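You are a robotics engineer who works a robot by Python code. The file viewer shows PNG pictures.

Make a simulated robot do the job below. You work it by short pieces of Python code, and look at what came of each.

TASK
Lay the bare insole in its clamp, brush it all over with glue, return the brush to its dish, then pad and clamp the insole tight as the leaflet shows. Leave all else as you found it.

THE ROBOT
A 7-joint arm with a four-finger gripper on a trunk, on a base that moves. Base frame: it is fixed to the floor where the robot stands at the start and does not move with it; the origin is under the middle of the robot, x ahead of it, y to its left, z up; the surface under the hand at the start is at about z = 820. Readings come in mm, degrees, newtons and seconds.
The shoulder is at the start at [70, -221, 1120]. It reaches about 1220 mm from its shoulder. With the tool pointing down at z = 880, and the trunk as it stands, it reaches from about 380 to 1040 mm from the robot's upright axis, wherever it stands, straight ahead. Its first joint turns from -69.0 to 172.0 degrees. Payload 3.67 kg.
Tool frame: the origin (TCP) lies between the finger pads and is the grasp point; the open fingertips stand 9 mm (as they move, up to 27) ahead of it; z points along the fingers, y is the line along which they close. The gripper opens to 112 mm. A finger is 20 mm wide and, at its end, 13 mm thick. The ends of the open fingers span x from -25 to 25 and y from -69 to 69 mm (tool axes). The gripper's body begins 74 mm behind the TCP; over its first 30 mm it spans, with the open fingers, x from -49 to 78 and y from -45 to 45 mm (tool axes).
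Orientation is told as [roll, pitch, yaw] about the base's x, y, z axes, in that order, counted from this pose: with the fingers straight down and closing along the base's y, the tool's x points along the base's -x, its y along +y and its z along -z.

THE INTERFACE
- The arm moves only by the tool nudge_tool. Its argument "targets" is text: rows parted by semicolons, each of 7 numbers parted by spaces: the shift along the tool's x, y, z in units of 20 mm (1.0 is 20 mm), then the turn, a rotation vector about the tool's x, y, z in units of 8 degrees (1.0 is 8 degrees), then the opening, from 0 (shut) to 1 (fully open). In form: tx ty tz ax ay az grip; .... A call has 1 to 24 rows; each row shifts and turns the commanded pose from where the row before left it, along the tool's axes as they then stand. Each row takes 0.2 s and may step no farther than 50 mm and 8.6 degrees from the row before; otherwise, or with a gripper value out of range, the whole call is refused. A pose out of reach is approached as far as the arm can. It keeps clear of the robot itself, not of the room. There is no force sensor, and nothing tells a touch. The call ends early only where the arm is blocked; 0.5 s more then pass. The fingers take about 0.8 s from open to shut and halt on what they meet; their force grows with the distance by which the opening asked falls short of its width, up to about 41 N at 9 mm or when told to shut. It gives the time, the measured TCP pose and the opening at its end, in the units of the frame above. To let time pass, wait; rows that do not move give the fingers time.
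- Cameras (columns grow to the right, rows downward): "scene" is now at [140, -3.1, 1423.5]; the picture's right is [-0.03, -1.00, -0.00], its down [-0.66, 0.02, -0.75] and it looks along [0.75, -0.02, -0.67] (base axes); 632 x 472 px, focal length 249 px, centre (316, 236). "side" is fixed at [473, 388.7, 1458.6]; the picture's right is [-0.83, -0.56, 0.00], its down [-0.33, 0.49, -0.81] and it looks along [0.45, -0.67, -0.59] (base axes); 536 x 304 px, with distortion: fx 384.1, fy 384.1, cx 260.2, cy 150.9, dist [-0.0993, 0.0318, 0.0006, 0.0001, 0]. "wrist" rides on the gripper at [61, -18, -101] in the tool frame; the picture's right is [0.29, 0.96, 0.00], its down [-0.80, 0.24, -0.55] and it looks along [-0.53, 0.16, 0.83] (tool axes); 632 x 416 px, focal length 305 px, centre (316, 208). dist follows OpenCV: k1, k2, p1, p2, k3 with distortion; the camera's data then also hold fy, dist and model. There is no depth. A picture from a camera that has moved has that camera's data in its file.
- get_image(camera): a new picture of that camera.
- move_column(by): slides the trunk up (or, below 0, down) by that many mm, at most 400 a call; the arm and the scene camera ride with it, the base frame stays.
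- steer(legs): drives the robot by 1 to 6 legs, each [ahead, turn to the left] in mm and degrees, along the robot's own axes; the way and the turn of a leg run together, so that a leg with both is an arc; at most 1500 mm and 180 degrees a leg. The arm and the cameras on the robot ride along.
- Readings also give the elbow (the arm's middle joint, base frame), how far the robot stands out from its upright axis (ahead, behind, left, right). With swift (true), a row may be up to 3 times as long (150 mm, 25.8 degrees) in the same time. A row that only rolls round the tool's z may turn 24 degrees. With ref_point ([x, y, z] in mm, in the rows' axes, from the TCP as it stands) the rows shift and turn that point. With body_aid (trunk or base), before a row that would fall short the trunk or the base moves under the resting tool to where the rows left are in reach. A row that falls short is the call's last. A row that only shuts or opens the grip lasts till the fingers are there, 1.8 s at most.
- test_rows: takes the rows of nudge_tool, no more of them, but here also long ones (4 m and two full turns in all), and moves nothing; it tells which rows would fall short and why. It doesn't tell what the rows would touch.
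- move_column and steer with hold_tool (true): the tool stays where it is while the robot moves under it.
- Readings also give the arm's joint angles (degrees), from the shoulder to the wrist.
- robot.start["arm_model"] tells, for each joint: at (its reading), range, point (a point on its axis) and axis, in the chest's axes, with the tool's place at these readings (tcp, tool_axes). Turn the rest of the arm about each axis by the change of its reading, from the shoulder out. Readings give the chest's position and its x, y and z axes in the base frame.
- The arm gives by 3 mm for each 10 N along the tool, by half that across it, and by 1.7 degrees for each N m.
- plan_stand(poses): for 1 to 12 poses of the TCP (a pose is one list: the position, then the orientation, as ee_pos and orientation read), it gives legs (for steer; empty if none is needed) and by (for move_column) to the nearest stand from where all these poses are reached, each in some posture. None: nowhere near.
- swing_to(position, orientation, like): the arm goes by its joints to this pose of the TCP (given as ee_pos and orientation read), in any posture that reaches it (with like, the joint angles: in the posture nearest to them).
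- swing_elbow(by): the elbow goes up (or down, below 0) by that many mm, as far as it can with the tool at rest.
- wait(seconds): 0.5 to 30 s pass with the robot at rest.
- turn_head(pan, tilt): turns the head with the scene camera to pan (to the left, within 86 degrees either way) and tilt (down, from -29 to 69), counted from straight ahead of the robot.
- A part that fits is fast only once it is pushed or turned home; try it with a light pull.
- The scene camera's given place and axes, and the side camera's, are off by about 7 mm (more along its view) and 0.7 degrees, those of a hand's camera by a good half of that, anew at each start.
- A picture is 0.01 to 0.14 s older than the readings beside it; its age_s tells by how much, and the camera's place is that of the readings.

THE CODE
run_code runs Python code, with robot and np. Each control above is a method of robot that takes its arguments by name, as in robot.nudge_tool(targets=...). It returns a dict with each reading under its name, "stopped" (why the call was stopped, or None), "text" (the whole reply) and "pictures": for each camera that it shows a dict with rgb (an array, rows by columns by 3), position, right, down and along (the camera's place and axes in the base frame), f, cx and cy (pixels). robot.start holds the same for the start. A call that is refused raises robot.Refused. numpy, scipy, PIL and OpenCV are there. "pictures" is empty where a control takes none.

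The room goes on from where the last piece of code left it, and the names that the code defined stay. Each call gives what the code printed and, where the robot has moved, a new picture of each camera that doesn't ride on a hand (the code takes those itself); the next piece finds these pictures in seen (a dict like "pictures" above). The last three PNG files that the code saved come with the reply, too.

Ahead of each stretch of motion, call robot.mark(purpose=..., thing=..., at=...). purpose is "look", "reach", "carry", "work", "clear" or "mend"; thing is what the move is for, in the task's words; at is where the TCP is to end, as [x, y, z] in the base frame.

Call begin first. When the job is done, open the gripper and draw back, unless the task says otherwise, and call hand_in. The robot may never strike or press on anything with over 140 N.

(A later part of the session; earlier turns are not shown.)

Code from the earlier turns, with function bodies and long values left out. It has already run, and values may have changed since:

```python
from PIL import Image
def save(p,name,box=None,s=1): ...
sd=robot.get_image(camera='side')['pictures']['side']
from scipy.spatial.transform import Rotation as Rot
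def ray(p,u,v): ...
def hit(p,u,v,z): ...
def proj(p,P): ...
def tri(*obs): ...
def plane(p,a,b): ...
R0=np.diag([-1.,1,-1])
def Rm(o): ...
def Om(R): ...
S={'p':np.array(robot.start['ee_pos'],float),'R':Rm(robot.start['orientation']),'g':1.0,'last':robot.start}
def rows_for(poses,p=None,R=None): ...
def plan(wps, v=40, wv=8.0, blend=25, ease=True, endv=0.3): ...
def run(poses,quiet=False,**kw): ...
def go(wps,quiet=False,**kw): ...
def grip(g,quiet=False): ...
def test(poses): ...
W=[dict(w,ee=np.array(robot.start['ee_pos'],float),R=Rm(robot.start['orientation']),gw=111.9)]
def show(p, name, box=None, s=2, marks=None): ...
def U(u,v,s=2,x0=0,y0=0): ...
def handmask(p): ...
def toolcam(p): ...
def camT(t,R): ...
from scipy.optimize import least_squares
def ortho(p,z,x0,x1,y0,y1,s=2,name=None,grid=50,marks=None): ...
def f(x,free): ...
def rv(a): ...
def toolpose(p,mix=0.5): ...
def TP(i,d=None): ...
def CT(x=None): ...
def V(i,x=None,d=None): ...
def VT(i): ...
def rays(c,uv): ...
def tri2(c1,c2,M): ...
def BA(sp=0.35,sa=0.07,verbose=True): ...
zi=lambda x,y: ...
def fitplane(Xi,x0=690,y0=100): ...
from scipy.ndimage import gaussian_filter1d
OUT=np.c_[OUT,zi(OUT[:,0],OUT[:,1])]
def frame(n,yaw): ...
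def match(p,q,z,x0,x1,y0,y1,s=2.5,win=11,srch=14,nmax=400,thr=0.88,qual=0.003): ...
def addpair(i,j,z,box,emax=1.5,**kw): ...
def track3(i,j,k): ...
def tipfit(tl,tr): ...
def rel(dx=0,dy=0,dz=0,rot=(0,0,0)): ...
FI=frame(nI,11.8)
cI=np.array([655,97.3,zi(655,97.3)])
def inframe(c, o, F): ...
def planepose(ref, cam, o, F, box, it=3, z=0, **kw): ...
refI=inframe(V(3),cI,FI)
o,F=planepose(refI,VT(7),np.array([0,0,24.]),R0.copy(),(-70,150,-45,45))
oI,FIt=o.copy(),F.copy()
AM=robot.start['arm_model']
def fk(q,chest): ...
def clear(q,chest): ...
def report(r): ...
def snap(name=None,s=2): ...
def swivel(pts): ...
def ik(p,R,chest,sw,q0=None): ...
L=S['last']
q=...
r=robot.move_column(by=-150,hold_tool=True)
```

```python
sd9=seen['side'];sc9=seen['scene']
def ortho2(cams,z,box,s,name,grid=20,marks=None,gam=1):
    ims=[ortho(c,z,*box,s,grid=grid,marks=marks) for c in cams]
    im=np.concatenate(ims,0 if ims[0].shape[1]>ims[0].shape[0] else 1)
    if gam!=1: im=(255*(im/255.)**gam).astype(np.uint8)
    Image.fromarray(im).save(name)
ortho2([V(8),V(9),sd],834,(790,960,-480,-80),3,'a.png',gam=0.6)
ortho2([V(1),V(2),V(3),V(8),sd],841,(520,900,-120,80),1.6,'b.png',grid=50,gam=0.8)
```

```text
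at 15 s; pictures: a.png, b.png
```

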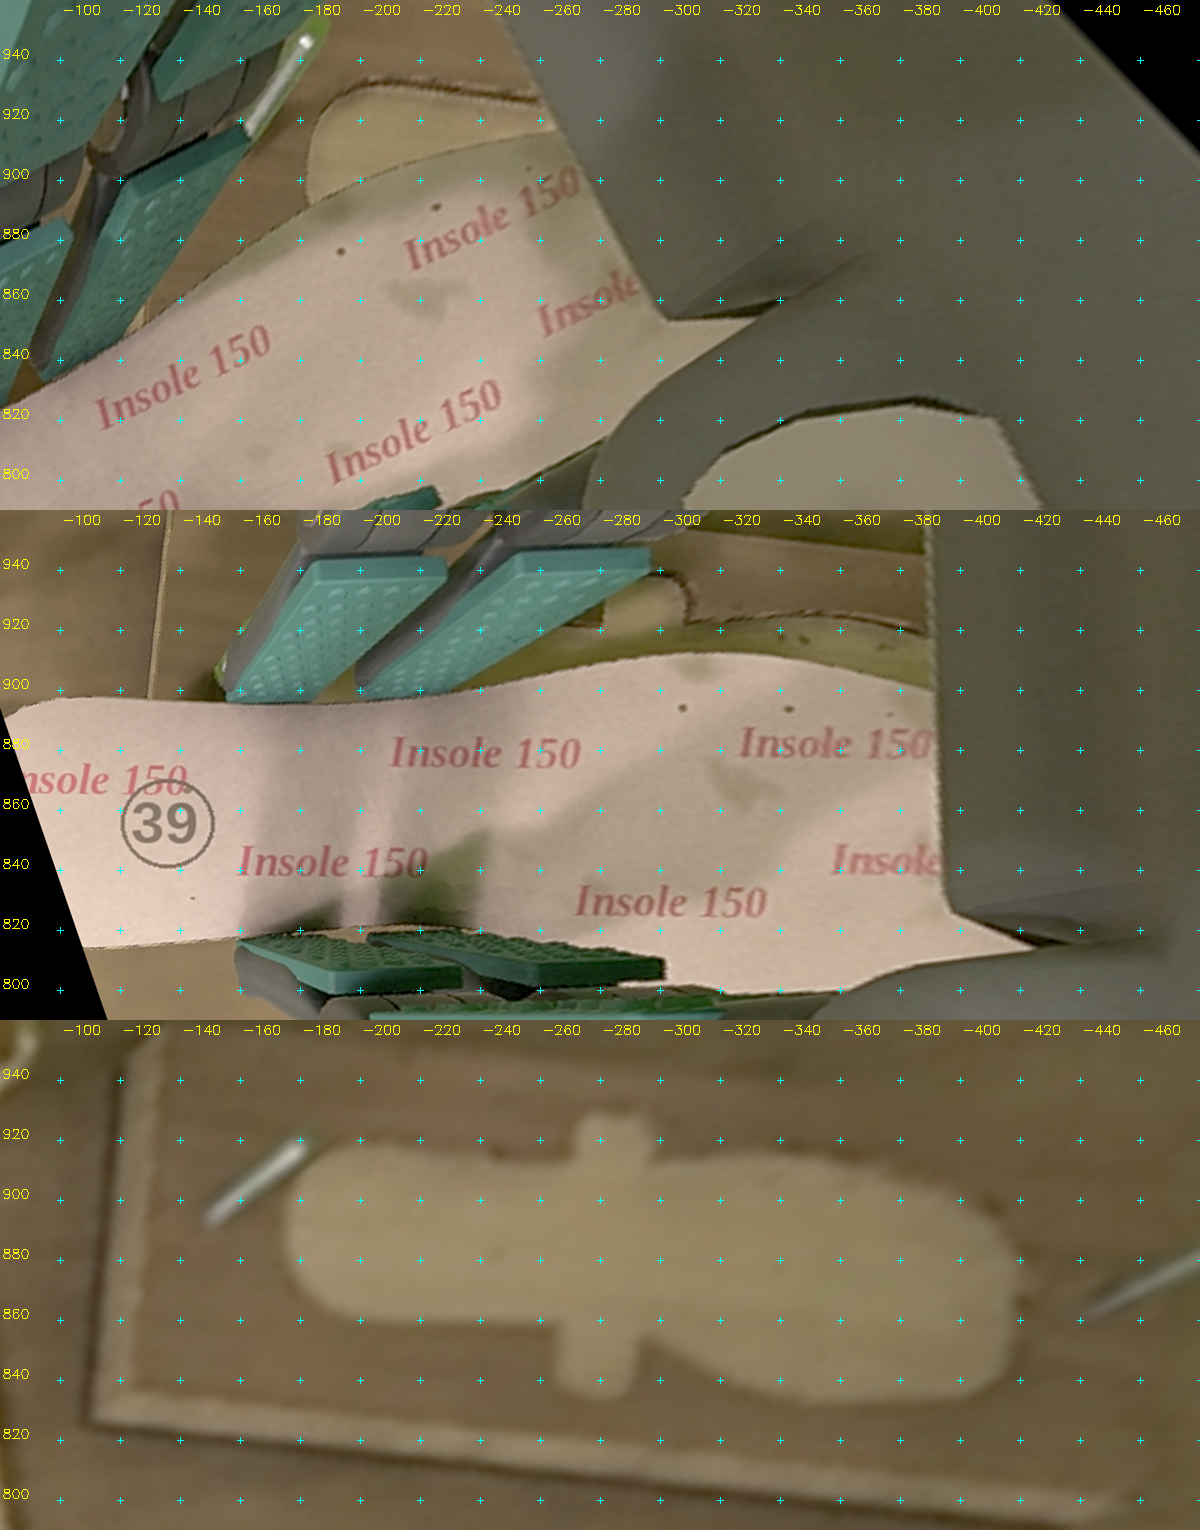

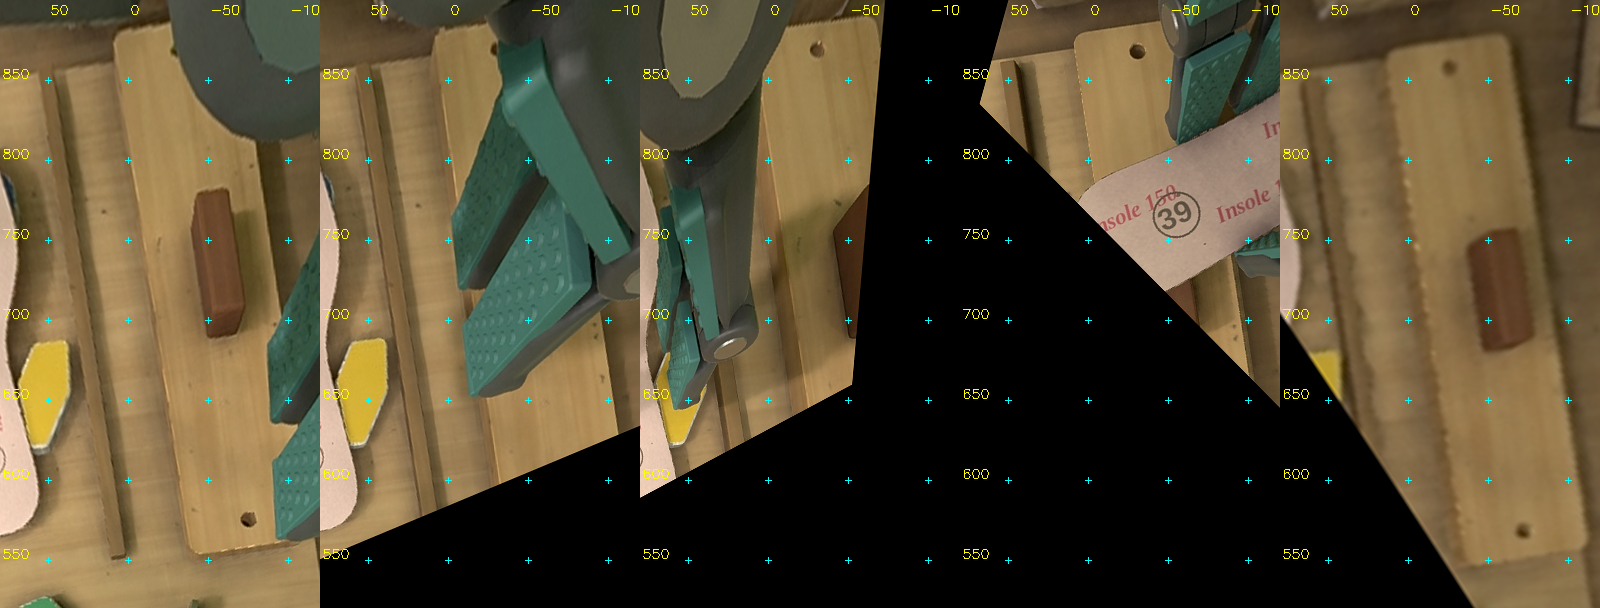

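```python
go([([838,-255,905],[0,0,-95],None)],v=30,wv=7)
snap('a.png')
ortho2([V(8),V(9),V(10)],834,(810,980,-480,-80),3,'b.png',gam=0.6)
```

```text
t 16.8 pos [839.5, -254.4, 902.4] ori [0.0, 0.2, -95.0] w 54.5 err [ 1.5  0.6 -2.6] [ 0.2  -0.02 -0.  ] stop None
   joints [137.8, 23.1, 25.0, 85.7, 142.8, 64.2, -61.6] elbow [419.3, -411.6, 1305.4] chest z 971.4 {'shelf': 75, 'leaflet': 84, 'wall': 143}
wrist picture 10 cam-err [-1.3  0.7 -1.7] [ 0.13 -0.06 -0.09]
at 17 s; pictures: scene, side, a.png, b.png
```

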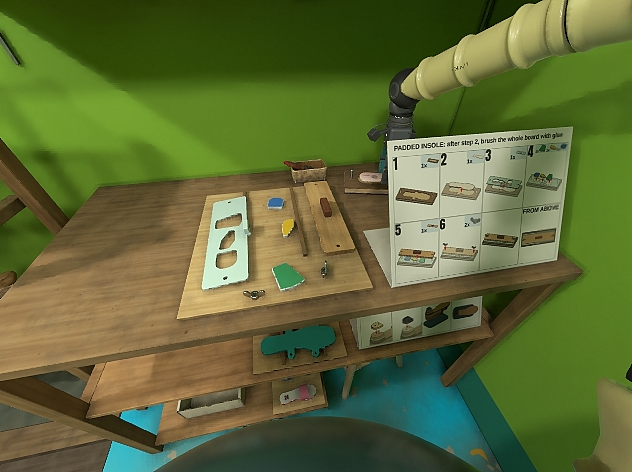

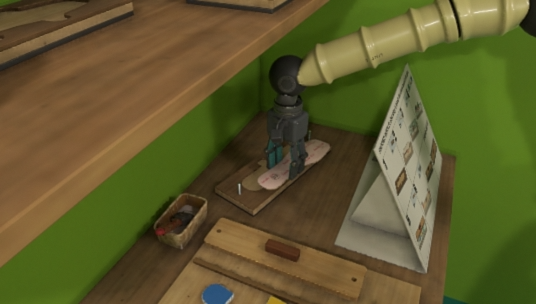

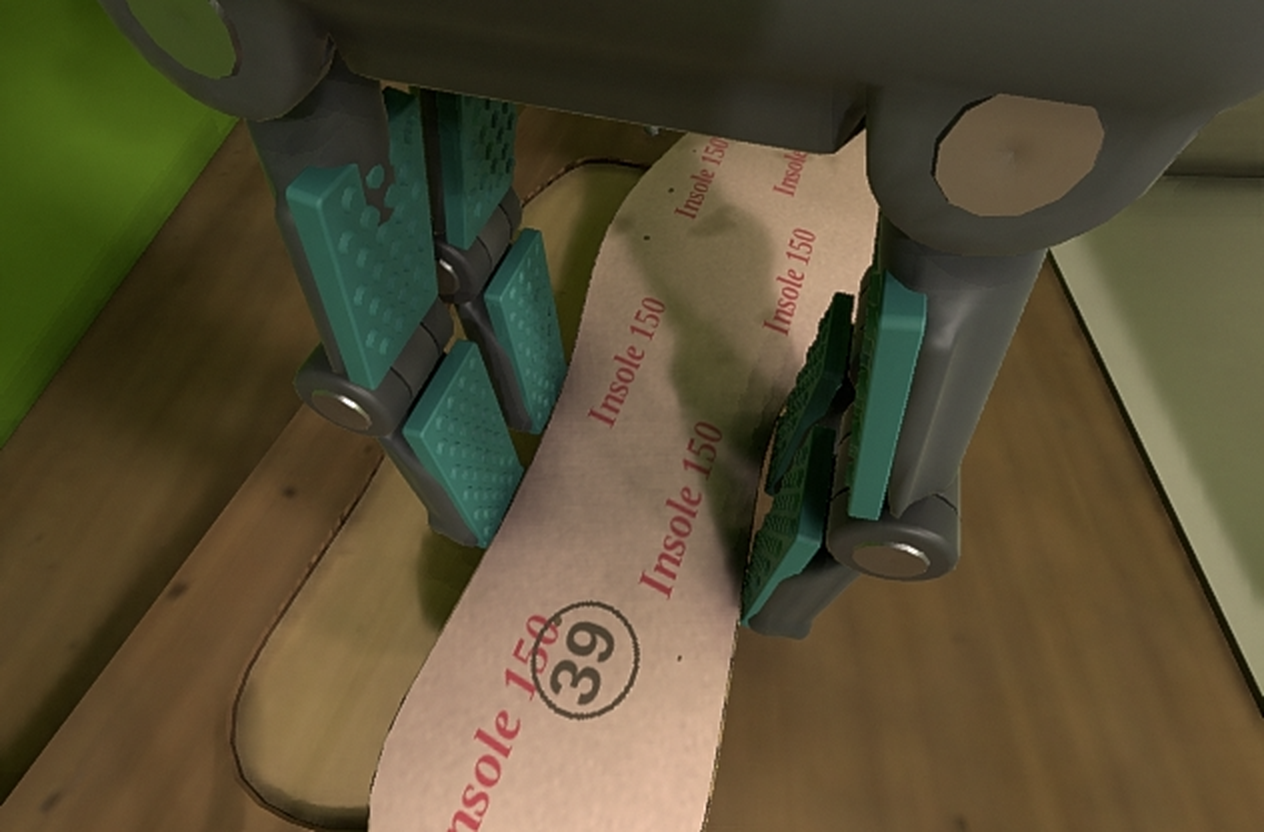

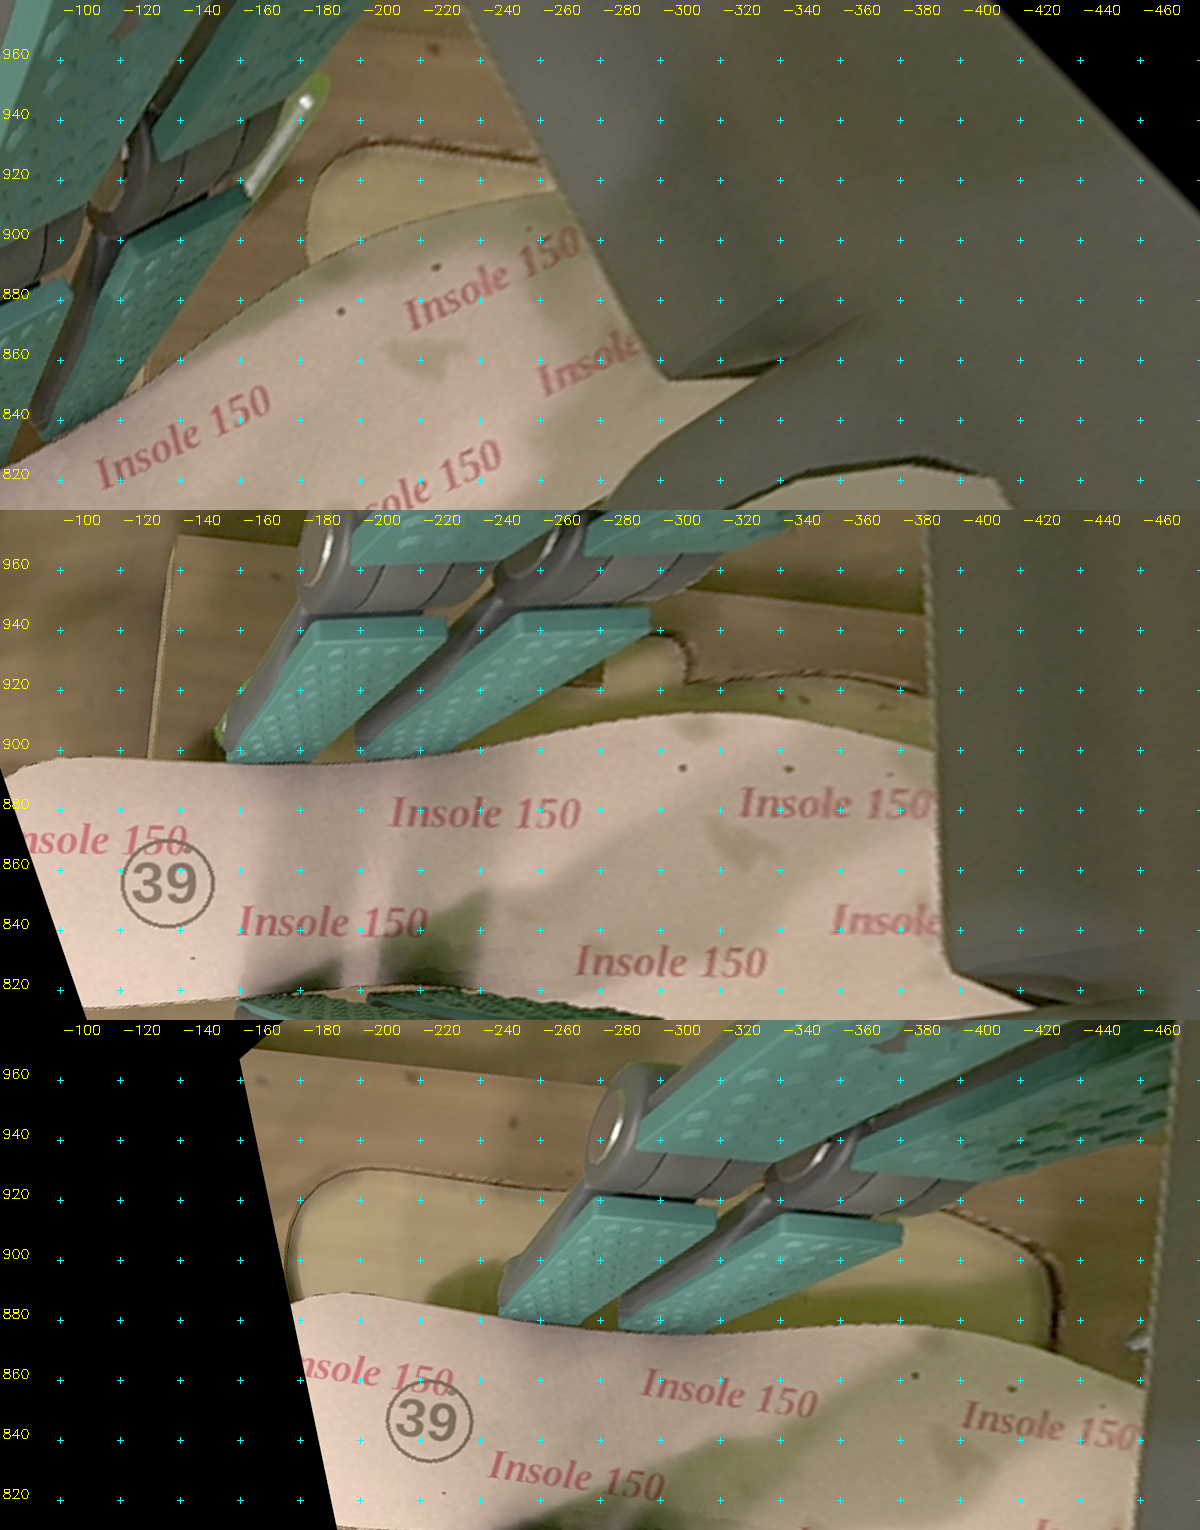

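```python
def oxy(c,r,box,s,z): return np.array([box[1]-r/s,box[3]-c/s,z])
bx=(810,980,-480,-80)
k8=proj(V(8),oxy(433,49,bx,3,834));k10=proj(V(10),oxy(412,1077-1020,bx,3,834))
print(tri((V(8),*k8),(V(10),*k10)))
ortho2([V(8),V(9),V(10)],839,(850,980,-460,-110),3.8,'b.png',gam=0.55,grid=10)
```

```text
(array([ 954.15047646, -216.25988087,  841.87303006]), [0.5, 0.5])
at 17 s; pictures: b.png
```

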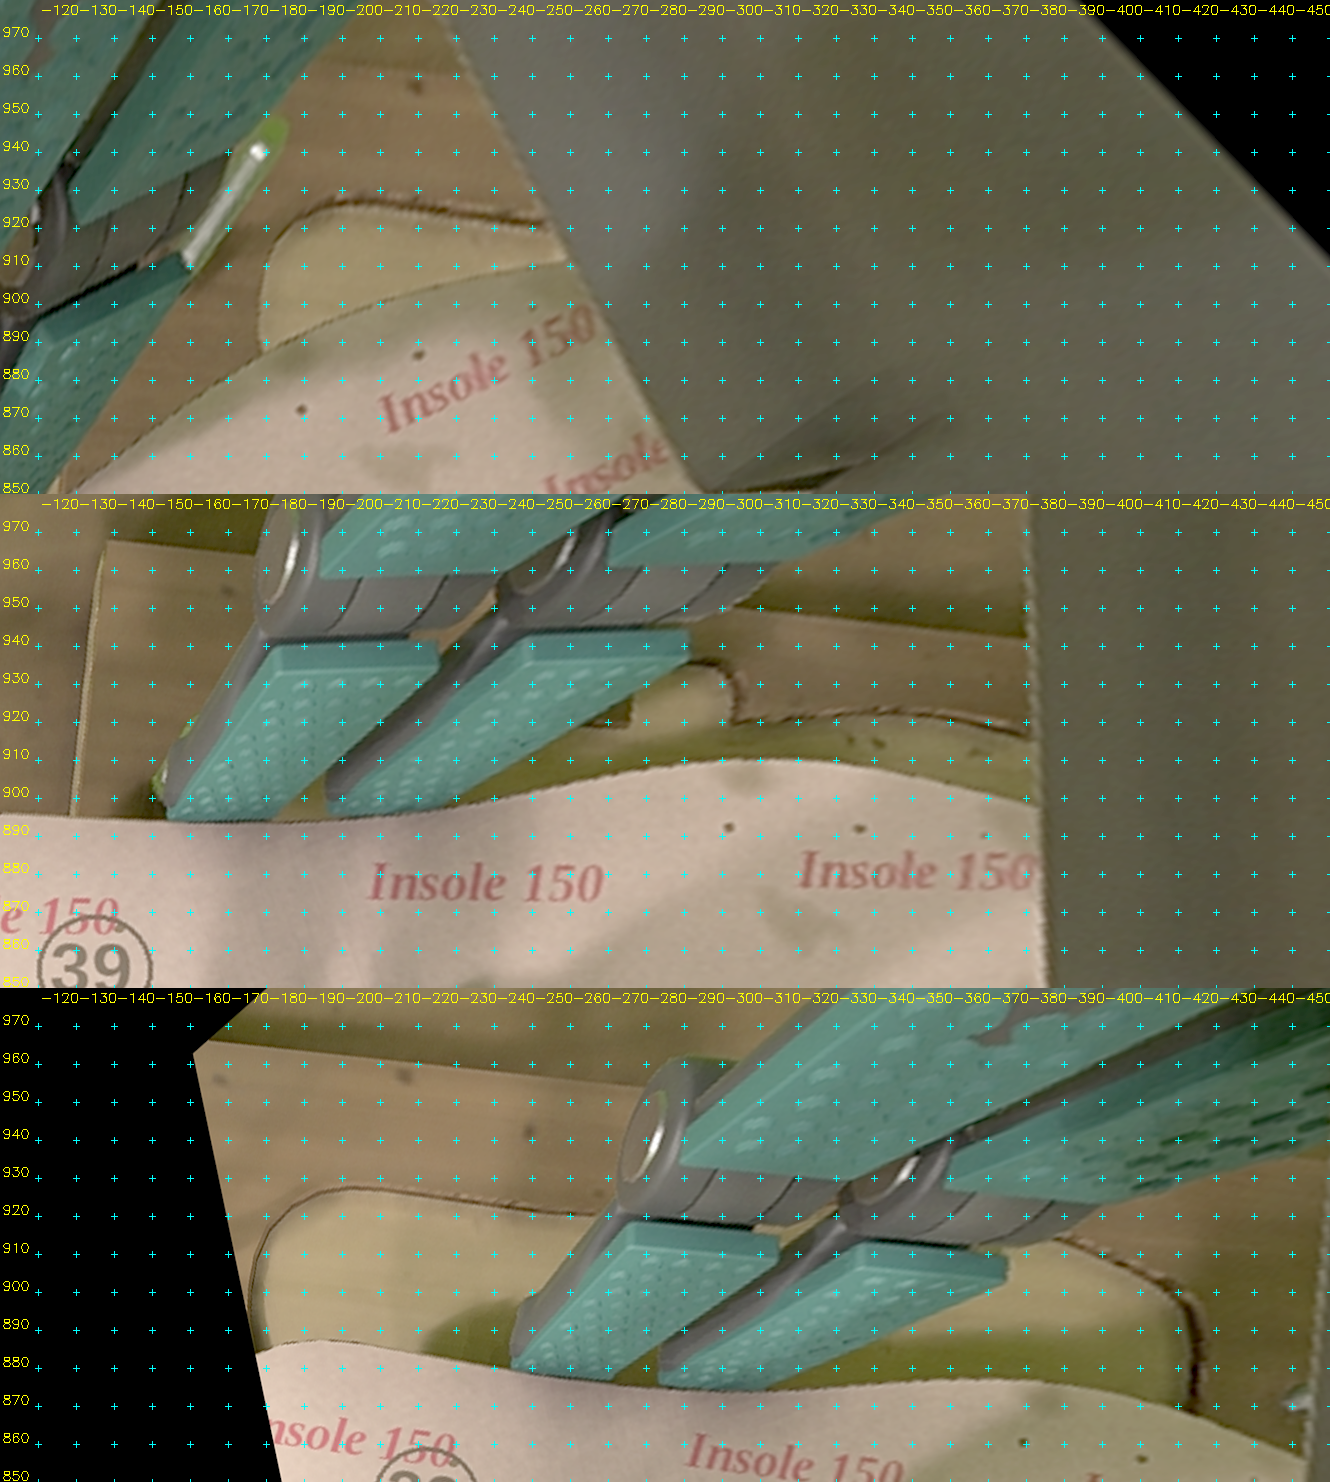

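```python
from scipy.ndimage import map_coordinates
def samp(c,P,ch=None):
    uv=proj(c,P)-.5;im=np.asarray(c['rgb']).astype(float)
    im=im@np.array(ch if ch is not None else [.33,.33,.33])
    return map_coordinates(im,[uv[...,1],uv[...,0]],order=3,mode='nearest')
def normals(C):
    t=np.roll(C,-2,0)-np.roll(C,2,0);t/=np.linalg.norm(t,axis=1)[:,None];n=np.c_[t[:,1],-t[:,0],np.zeros(len(t))]
    if ((C-C.mean(0))*n).sum()<0: n=-n
    return n
OUTI=np.array([hit(inframe(V(2),cI,FI),*proj(V(2),q),0) for q in OUT]);NI=normals(OUTI)
ds=np.arange(-3,3.01,.1);offs=[]
for i in (1,2,3):
    c=inframe(V(i),cI,FI);pr=samp(c,OUTI[:,None]+NI[:,None]*ds[None,:,None],[0,0,1]);pr=gaussian_filter1d(pr,4,axis=0,mode='wrap')
    g=gaussian_filter1d(pr,2,axis=1,order=1);offs.append(ds[g.argmin(1)])
offs=np.array(offs);print(np.round(offs[:,::20],1))
OI=OUTI+NI*gaussian_filter1d(offs[1],3,mode='wrap')[:,None];NI=normals(OI)
print(OI.min(0),OI.max(0))
ortho2([V(8),V(9),V(10)],841.5,(850,980,-440,-150),4,'b.png',gam=0.55,grid=0)
ortho2([inframe(V(2),cI,FI),inframe(V(3),cI,FI)],0,(-100,170,-55,55),5,'a.png',marks=OI[::3])
```

```text
[[ 1.2  1.   0.1  0.1 -0.4 -0.6 -0.3 -0.7 -0.5 -0.3 -0.3 -0.5 -0.5 -0.7
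  -0.3 -0.1  0.6  0.7  0.6  0.8  0.8  0.6  0.4  0.7  0.8  1.   1.3  1.2]
 [ 1.4  0.8  0.2  0.2 -0.3 -0.4 -0.4 -0.5 -0.5 -0.3 -0.3 -0.4 -0.4 -0.5
  -0.3 -0.2  0.4  0.6  0.6  0.7  0.8  0.6  0.4  0.6  0.8  1.   1.1  1.3]
 [ 1.5  0.8  0.   0.1 -0.4 -0.5 -0.4 -0.5 -0.6 -0.5 -0.5 -0.5 -0.5 -0.6
   2.6  2.5  2.7  0.6  0.7  0.7  0.7  0.5  0.3  0.2  0.9  0.9  1.2  1.3]]
[-8.79229026e+01 -4.76033848e+01 -2.84217094e-14] [1.57707659e+02 3.31578454e+01 2.84217094e-14]
at 17 s; pictures: b.png, a.png
```

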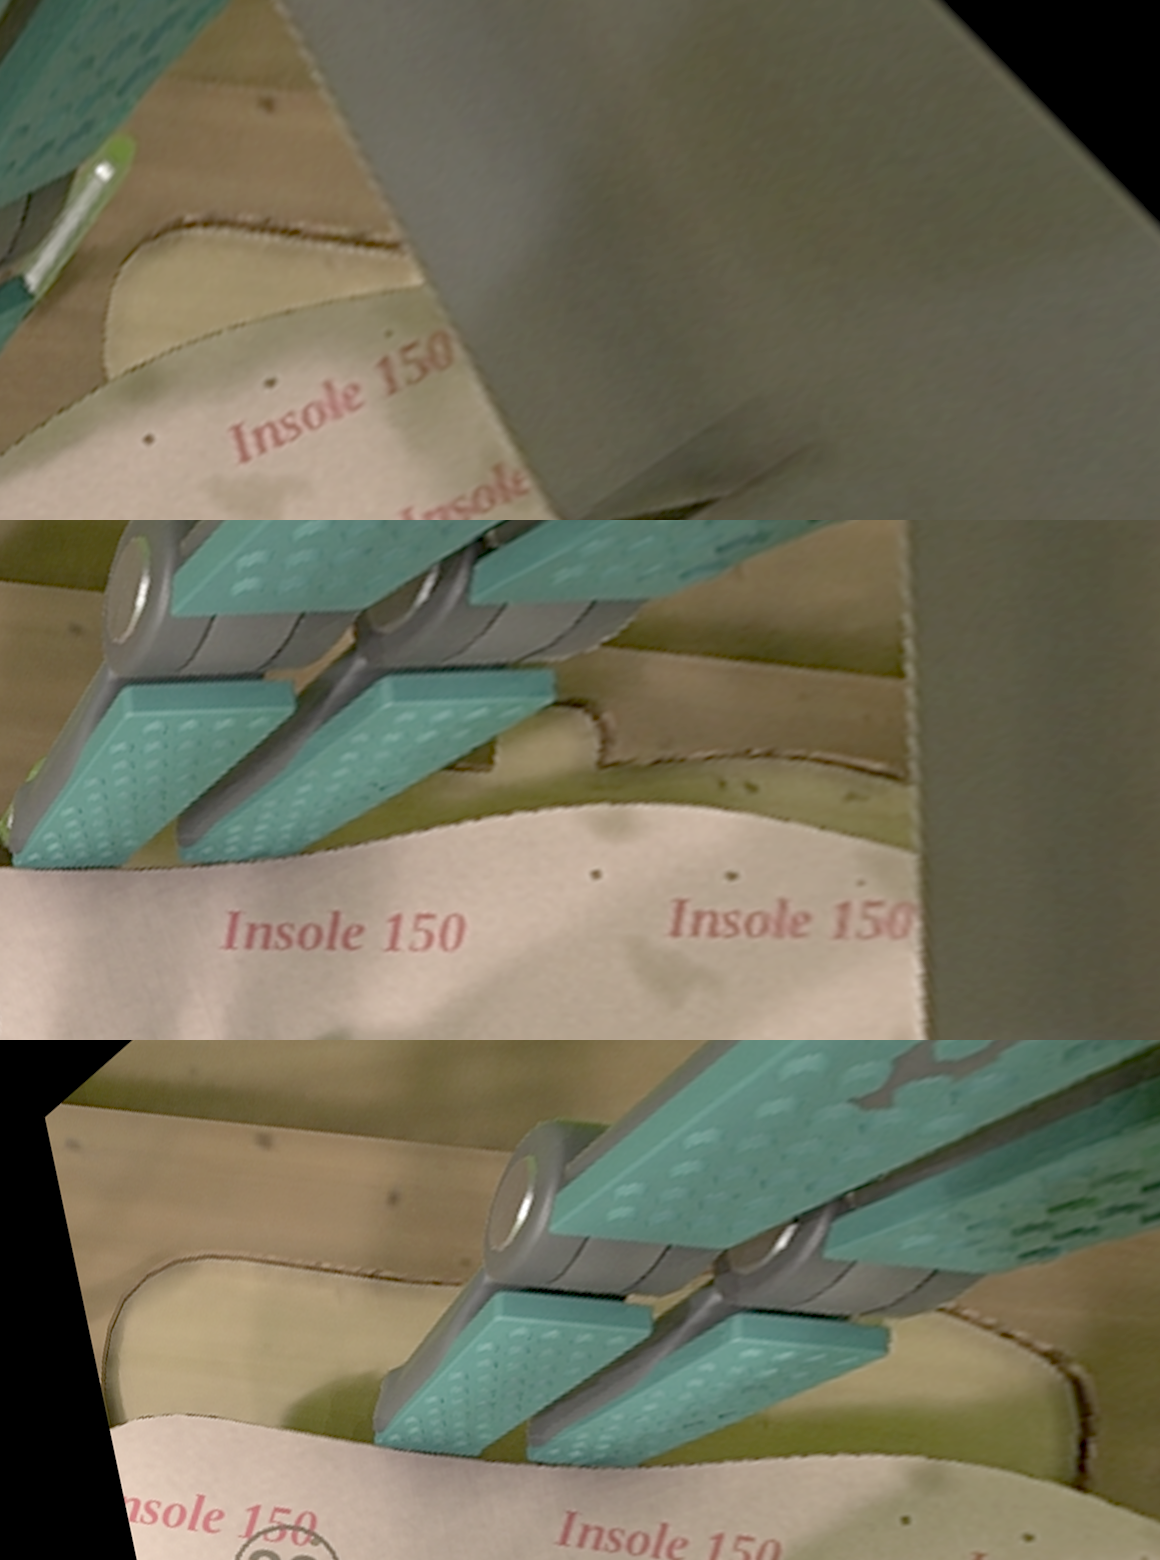

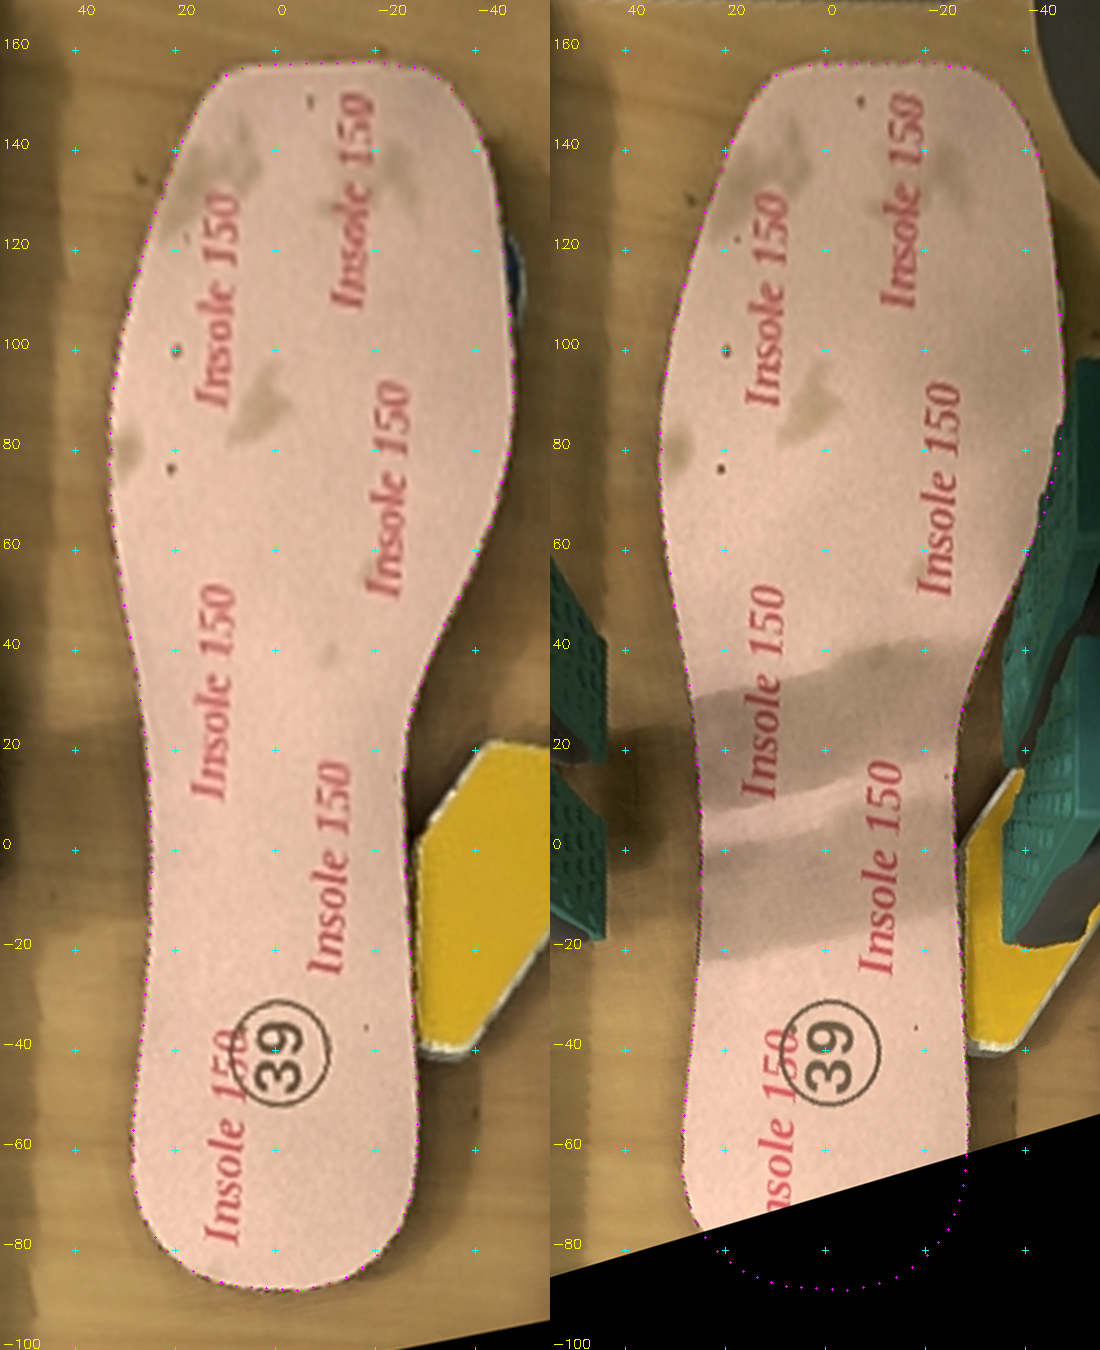

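```python
bx=(850,980,-440,-150)
pts={8:[(150,240),(200,224),(300,234),(380,244),(112,290),(105,340)],
     9:[(470,770-520),(650,763-520),(720,757-520),(780,756-520),(850,763-520),(895,774-520)],
     10:[(106,1400-1040),(110,1335-1040),(130,1290-1040),(170,1263-1040),(215,1256-1040),(300,1264-1040),(400,1278-1040),(455,1283-1040),(960,1314-1040),(1020,1343-1040),(1070,1375-1040),(1086,1420-1040),(1083,1470-1040)]}
RE=[(i,proj(V(i),oxy(c,r,bx,4,841.5))) for i in pts for c,r in pts[i]]
from scipy.spatial import cKDTree
kd=cKDTree(OI[:,:2])
def sdist(q):
    _,j=kd.query(q[:,:2]);return ((q[:,:2]-OI[j,:2])*NI[j,:2]).sum(1)
def fitrec(c=None,z=None):
    def f(x):
        zz=x[3] if z is None else z;cc=x[4] if c is None else c
        P=np.array([hit(V(i),*uv,zz) for i,uv in RE]);q=(P-[x[0],x[1],0])@rv([0,0,x[2]])
        return np.r_[sdist(q)-cc,(x[3]-840)*1e-3,(x[4]-1)*1e-3]
    r=least_squares(f,[890,-265,-96,840,1],loss='soft_l1',f_scale=.5);print(c,z,np.round(r.x,2),'rms',np.round(np.std(r.fun),2));return r
r=fitrec();print(np.round(r.fun,1))
for c in (0.5,1,1.5,2): fitrec(c)
for z in (839,840,841): fitrec(None,z)
x=fitrec(1.0).x
M=np.array([x[0],x[1],x[3]])+(OI+NI*1.0)@rv([0,0,x[2]]).T
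ortho2([V(8),V(9),V(10)],x[3],(820,960,-440,-150),4,'b.png',gam=0.55,grid=0,marks=M[::4])
```

```text
None None [ 8.9309e+02 -2.6501e+02 -9.3500e+01  8.4068e+02  7.2000e-01] rms 0.66
[-0.8 -1.2 -0.9 -0.4 -0.2 -0.4 -0.6 -1.  -1.1 -0.3  0.2  0.6  0.2  0.4
  0.9  0.5  0.4  1.   1.2  1.   0.8 -0.  -0.2  0.1 -0.3  0.  -0. ]
0.5 None [ 893.12 -264.78  -93.48  840.95    1.  ] rms 0.67
1 None [ 893.05 -265.3   -93.51  840.35    1.  ] rms 0.65
1.5 None [ 892.95 -265.71  -93.54  839.81    1.  ] rms 0.67
2 None [ 892.88 -266.13  -93.56  839.25    1.  ] rms 0.72
None 839 [ 893.23 -266.37  -93.56  840.      1.84] rms 0.73
None 840 [ 893.15 -265.58  -93.52  840.      1.16] rms 0.66
None 841 [ 8.9307e+02 -2.6474e+02 -9.3480e+01  8.4000e+02  5.1000e-01] rms 0.67
1.0 None [ 893.05 -265.3   -93.51  840.35    1.  ] rms 0.65
at 17 s; pictures: b.png
```

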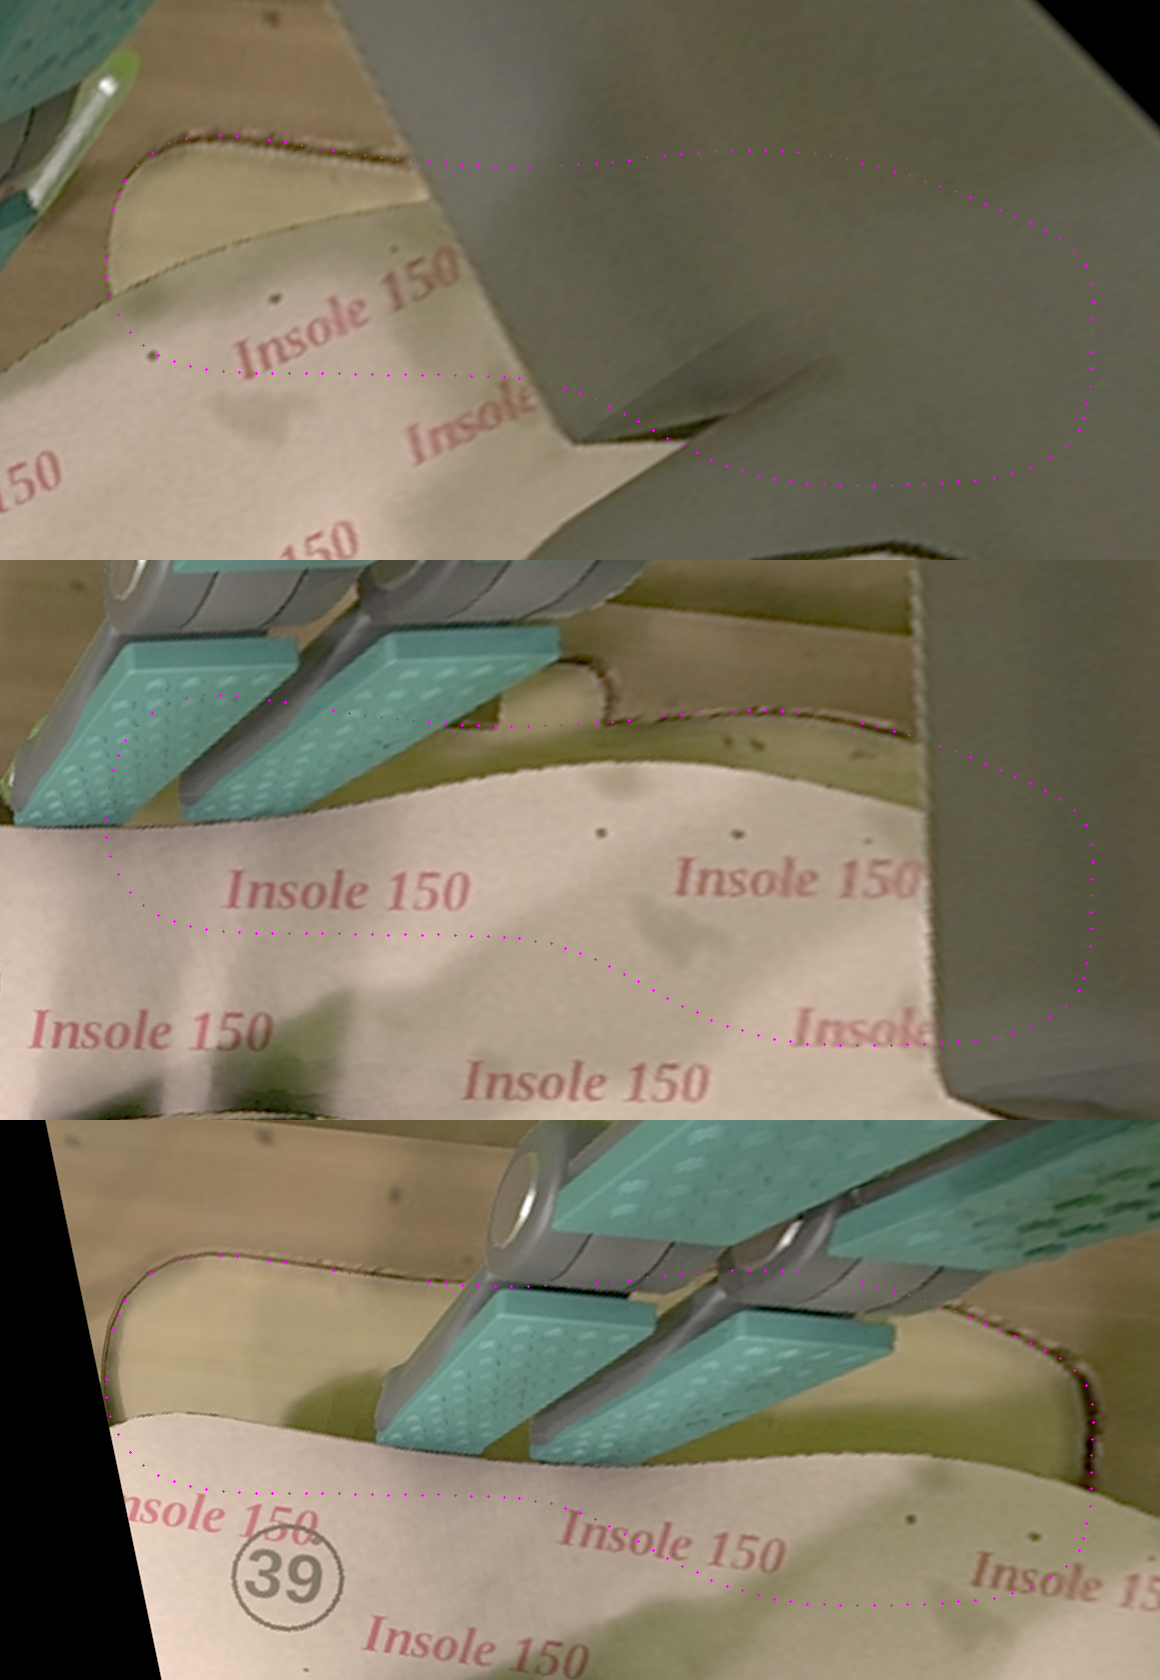

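```python
REC=np.array([893.2,-265.3,-93.5])
o,F=planepose(refI,VT(10),oI,FIt,(-70,150,-45,45));print(np.round(o,2),np.round(Rot.from_matrix(F@R0).as_rotvec(degrees=True),2));oI,FIt=o,F
def place(oD,FD,o,F):
    R=FD@F.T;return np.array(oD,float)-R@o,R
p,R=place([REC[0],REC[1],850.5],rv([0,0,REC[2]]),oI,FIt)
go([(p+[-3,0,14],R,None),(p,R,None)],v=22)
snap('a.png')
t,Rt=TP(11);print('insole at',t+Rt@oI,Rot.from_matrix(Rt@FIt).as_euler('xyz',degrees=True))
ortho2([V(9),V(10),V(11)],841.5,(820,980,-440,-150),3.5,'b.png',gam=0.55,grid=20,marks=M[::4])
```

```text
n 51 med 0.05
[-0.73  0.45 24.24] [-0.25 -0.31  0.2 ]
t 18.2 pos [892.1, -262.7, 873.0] ori [-0.4, 0.4, -93.0] w 54.5 err [-0.8  2.  -1.7] [0.1  0.15 0.3 ] stop None
   joints [130.6, 21.7, 26.6, 75.8, 143.1, 66.2, -67.1] elbow [465.9, -400.2, 1261.0] chest z 971.0 {'shelf': 84, 'leaflet': 69, 'wall': 148}
wrist picture 11 cam-err [-1.2  1.1 -1.4] [0.03 0.04 0.16]
insole at [ 892.16468958 -263.74719596  848.94954111] [-9.59434188e-02  5.83686677e-02 -9.32691671e+01]
at 18 s; pictures: scene, side, a.png, b.png
```

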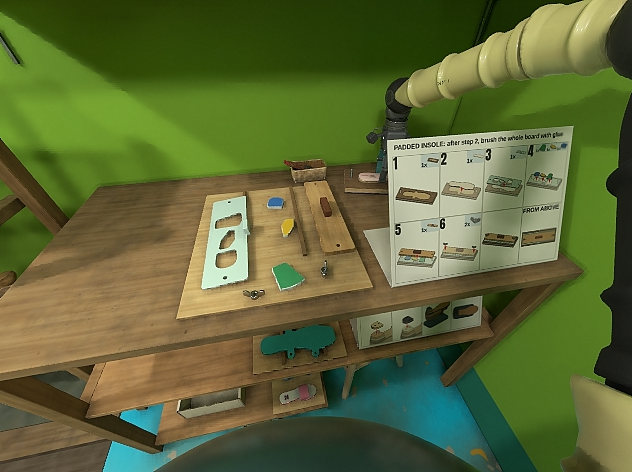

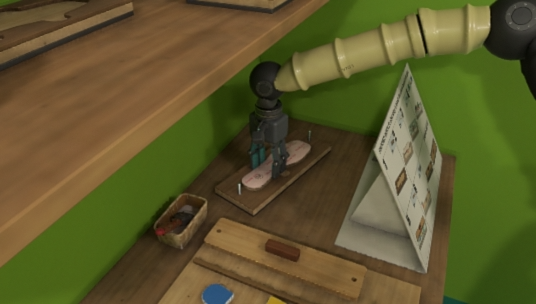

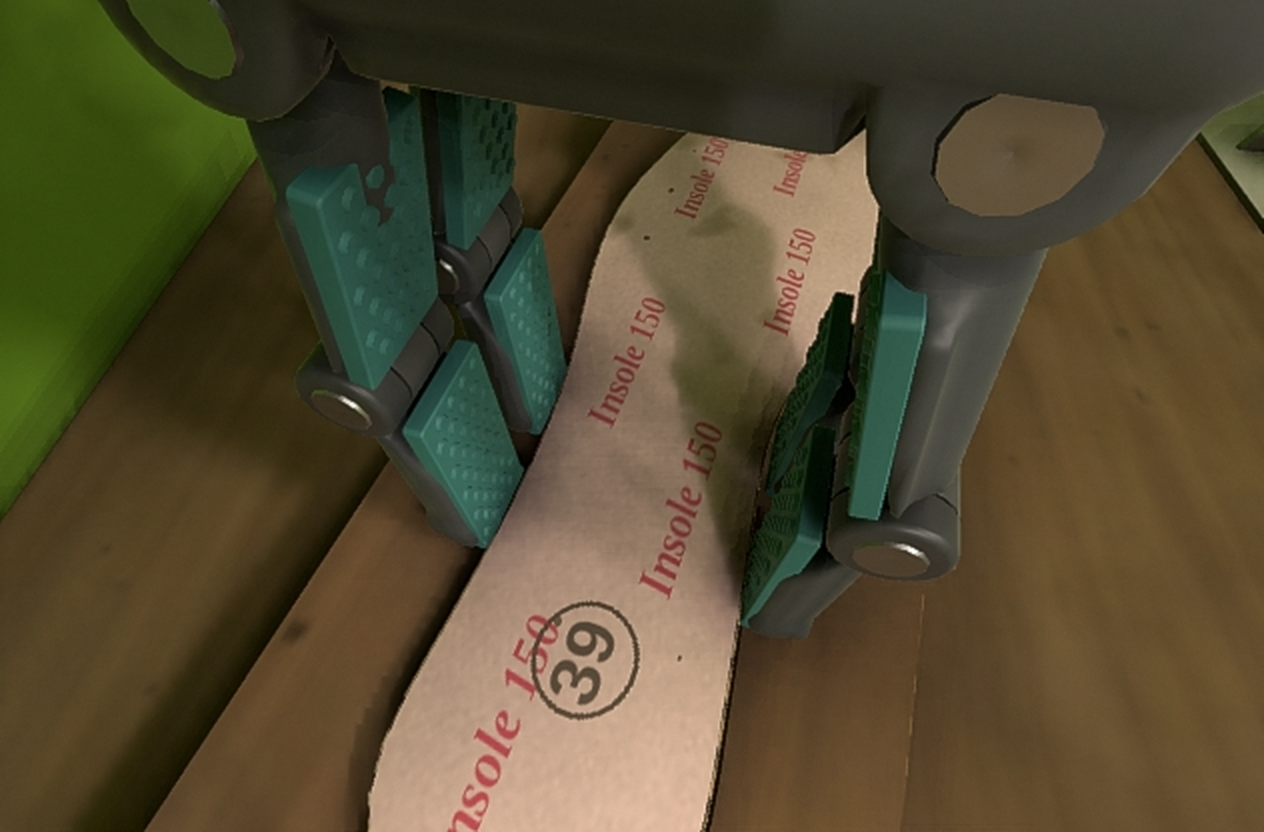

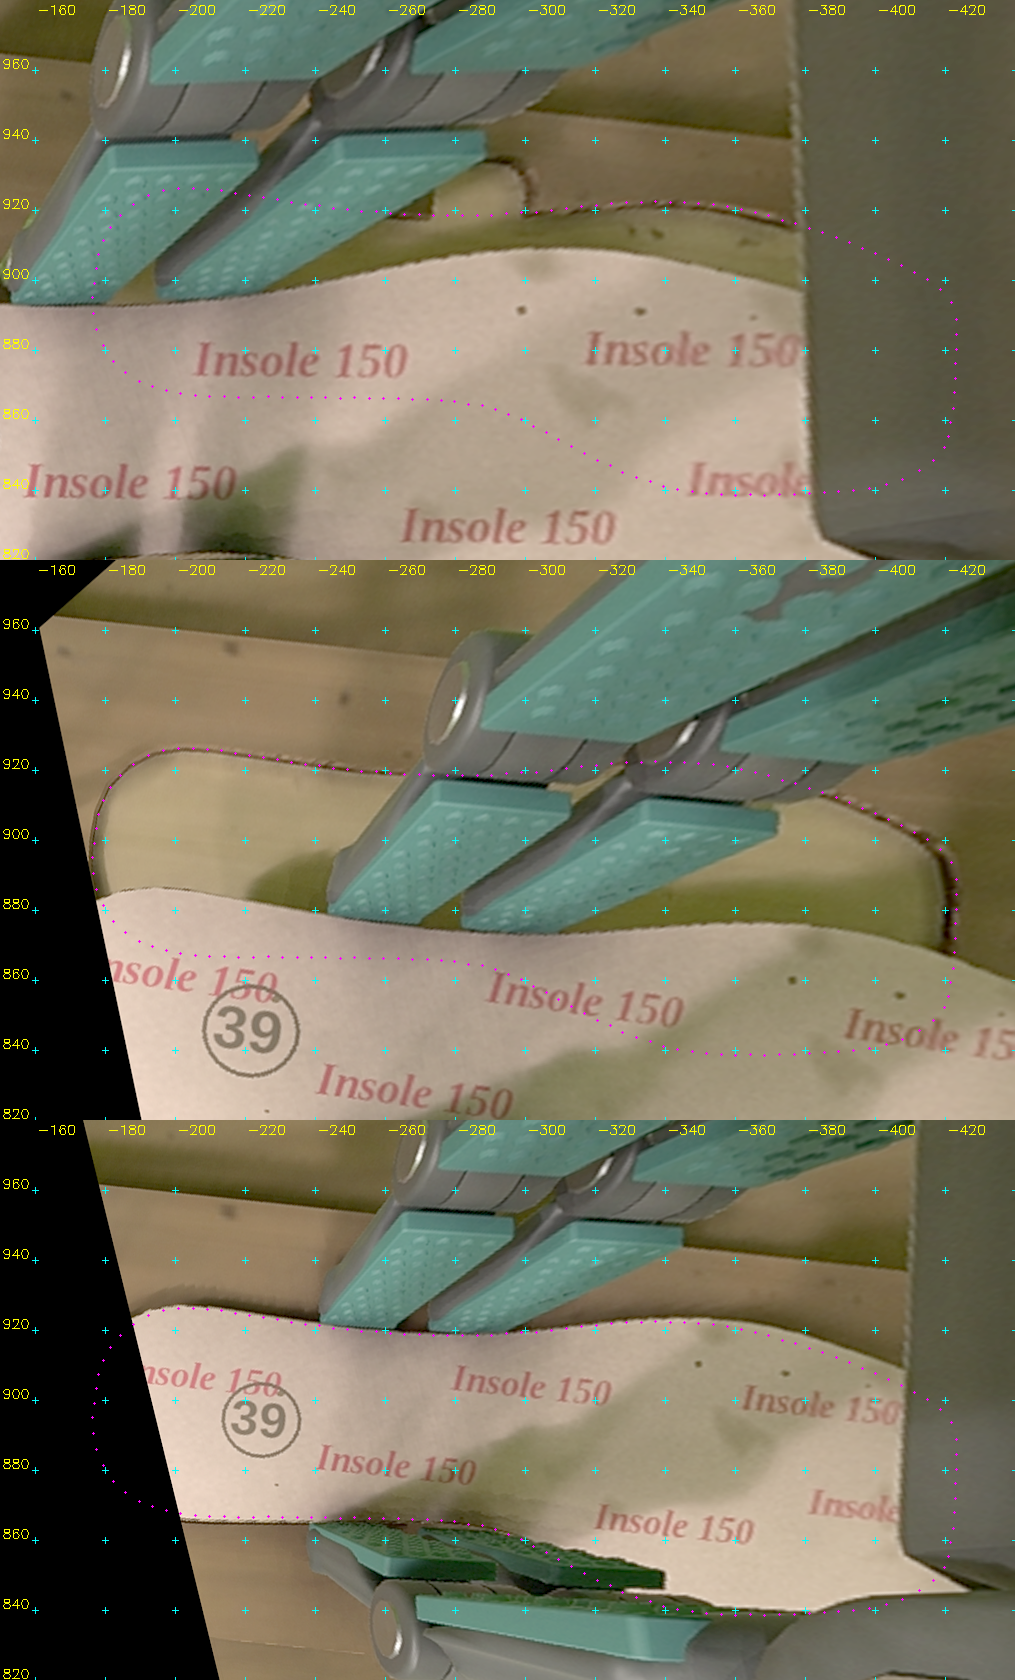

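```python
go([(S['p']+[0.6,-0.85,-6.6],rv([0,0,-0.2])@S['R'],None)],v=5)
snap()
t,Rt=TP(12);print('insole at',t+Rt@oI,Rot.from_matrix(Rt@FIt).as_euler('xyz',degrees=True))
ortho2([V(10),V(12)],841.5,(820,980,-440,-150),4.5,'b.png',gam=0.55,grid=20,marks=M[::4])
o,F=planepose(refI,VT(12),oI,FIt,(-70,150,-45,45));print(np.round(o,2),np.round(Rot.from_matrix(F@R0).as_rotvec(degrees=True),2))
```

```text
t 18.9 pos [892.7, -263.3, 869.5] ori [0.0, 0.4, -93.6] w 54.5 err [-0.8  2.2  1.4] [ 0.07 -0.25 -0.1 ] stop None
   joints [130.5, 21.7, 26.5, 76.1, 142.9, 65.6, -66.4] elbow [463.5, -401.1, 1263.0] chest z 971.1 {'shelf': 86, 'leaflet': 67, 'wall': 149}
wrist picture 12 cam-err [-0.7  2.   0.7] [-0.09 -0.27 -0.14]
insole at [ 893.16636501 -264.0484869   844.90619044] [ 2.64797559e-01  7.64555296e-03 -9.38197476e+01]
n 57 med 0.05
[-0.72  0.45 24.2 ] [-0.24 -0.28  0.2 ]
at 19 s; pictures: scene, side, b.png
```

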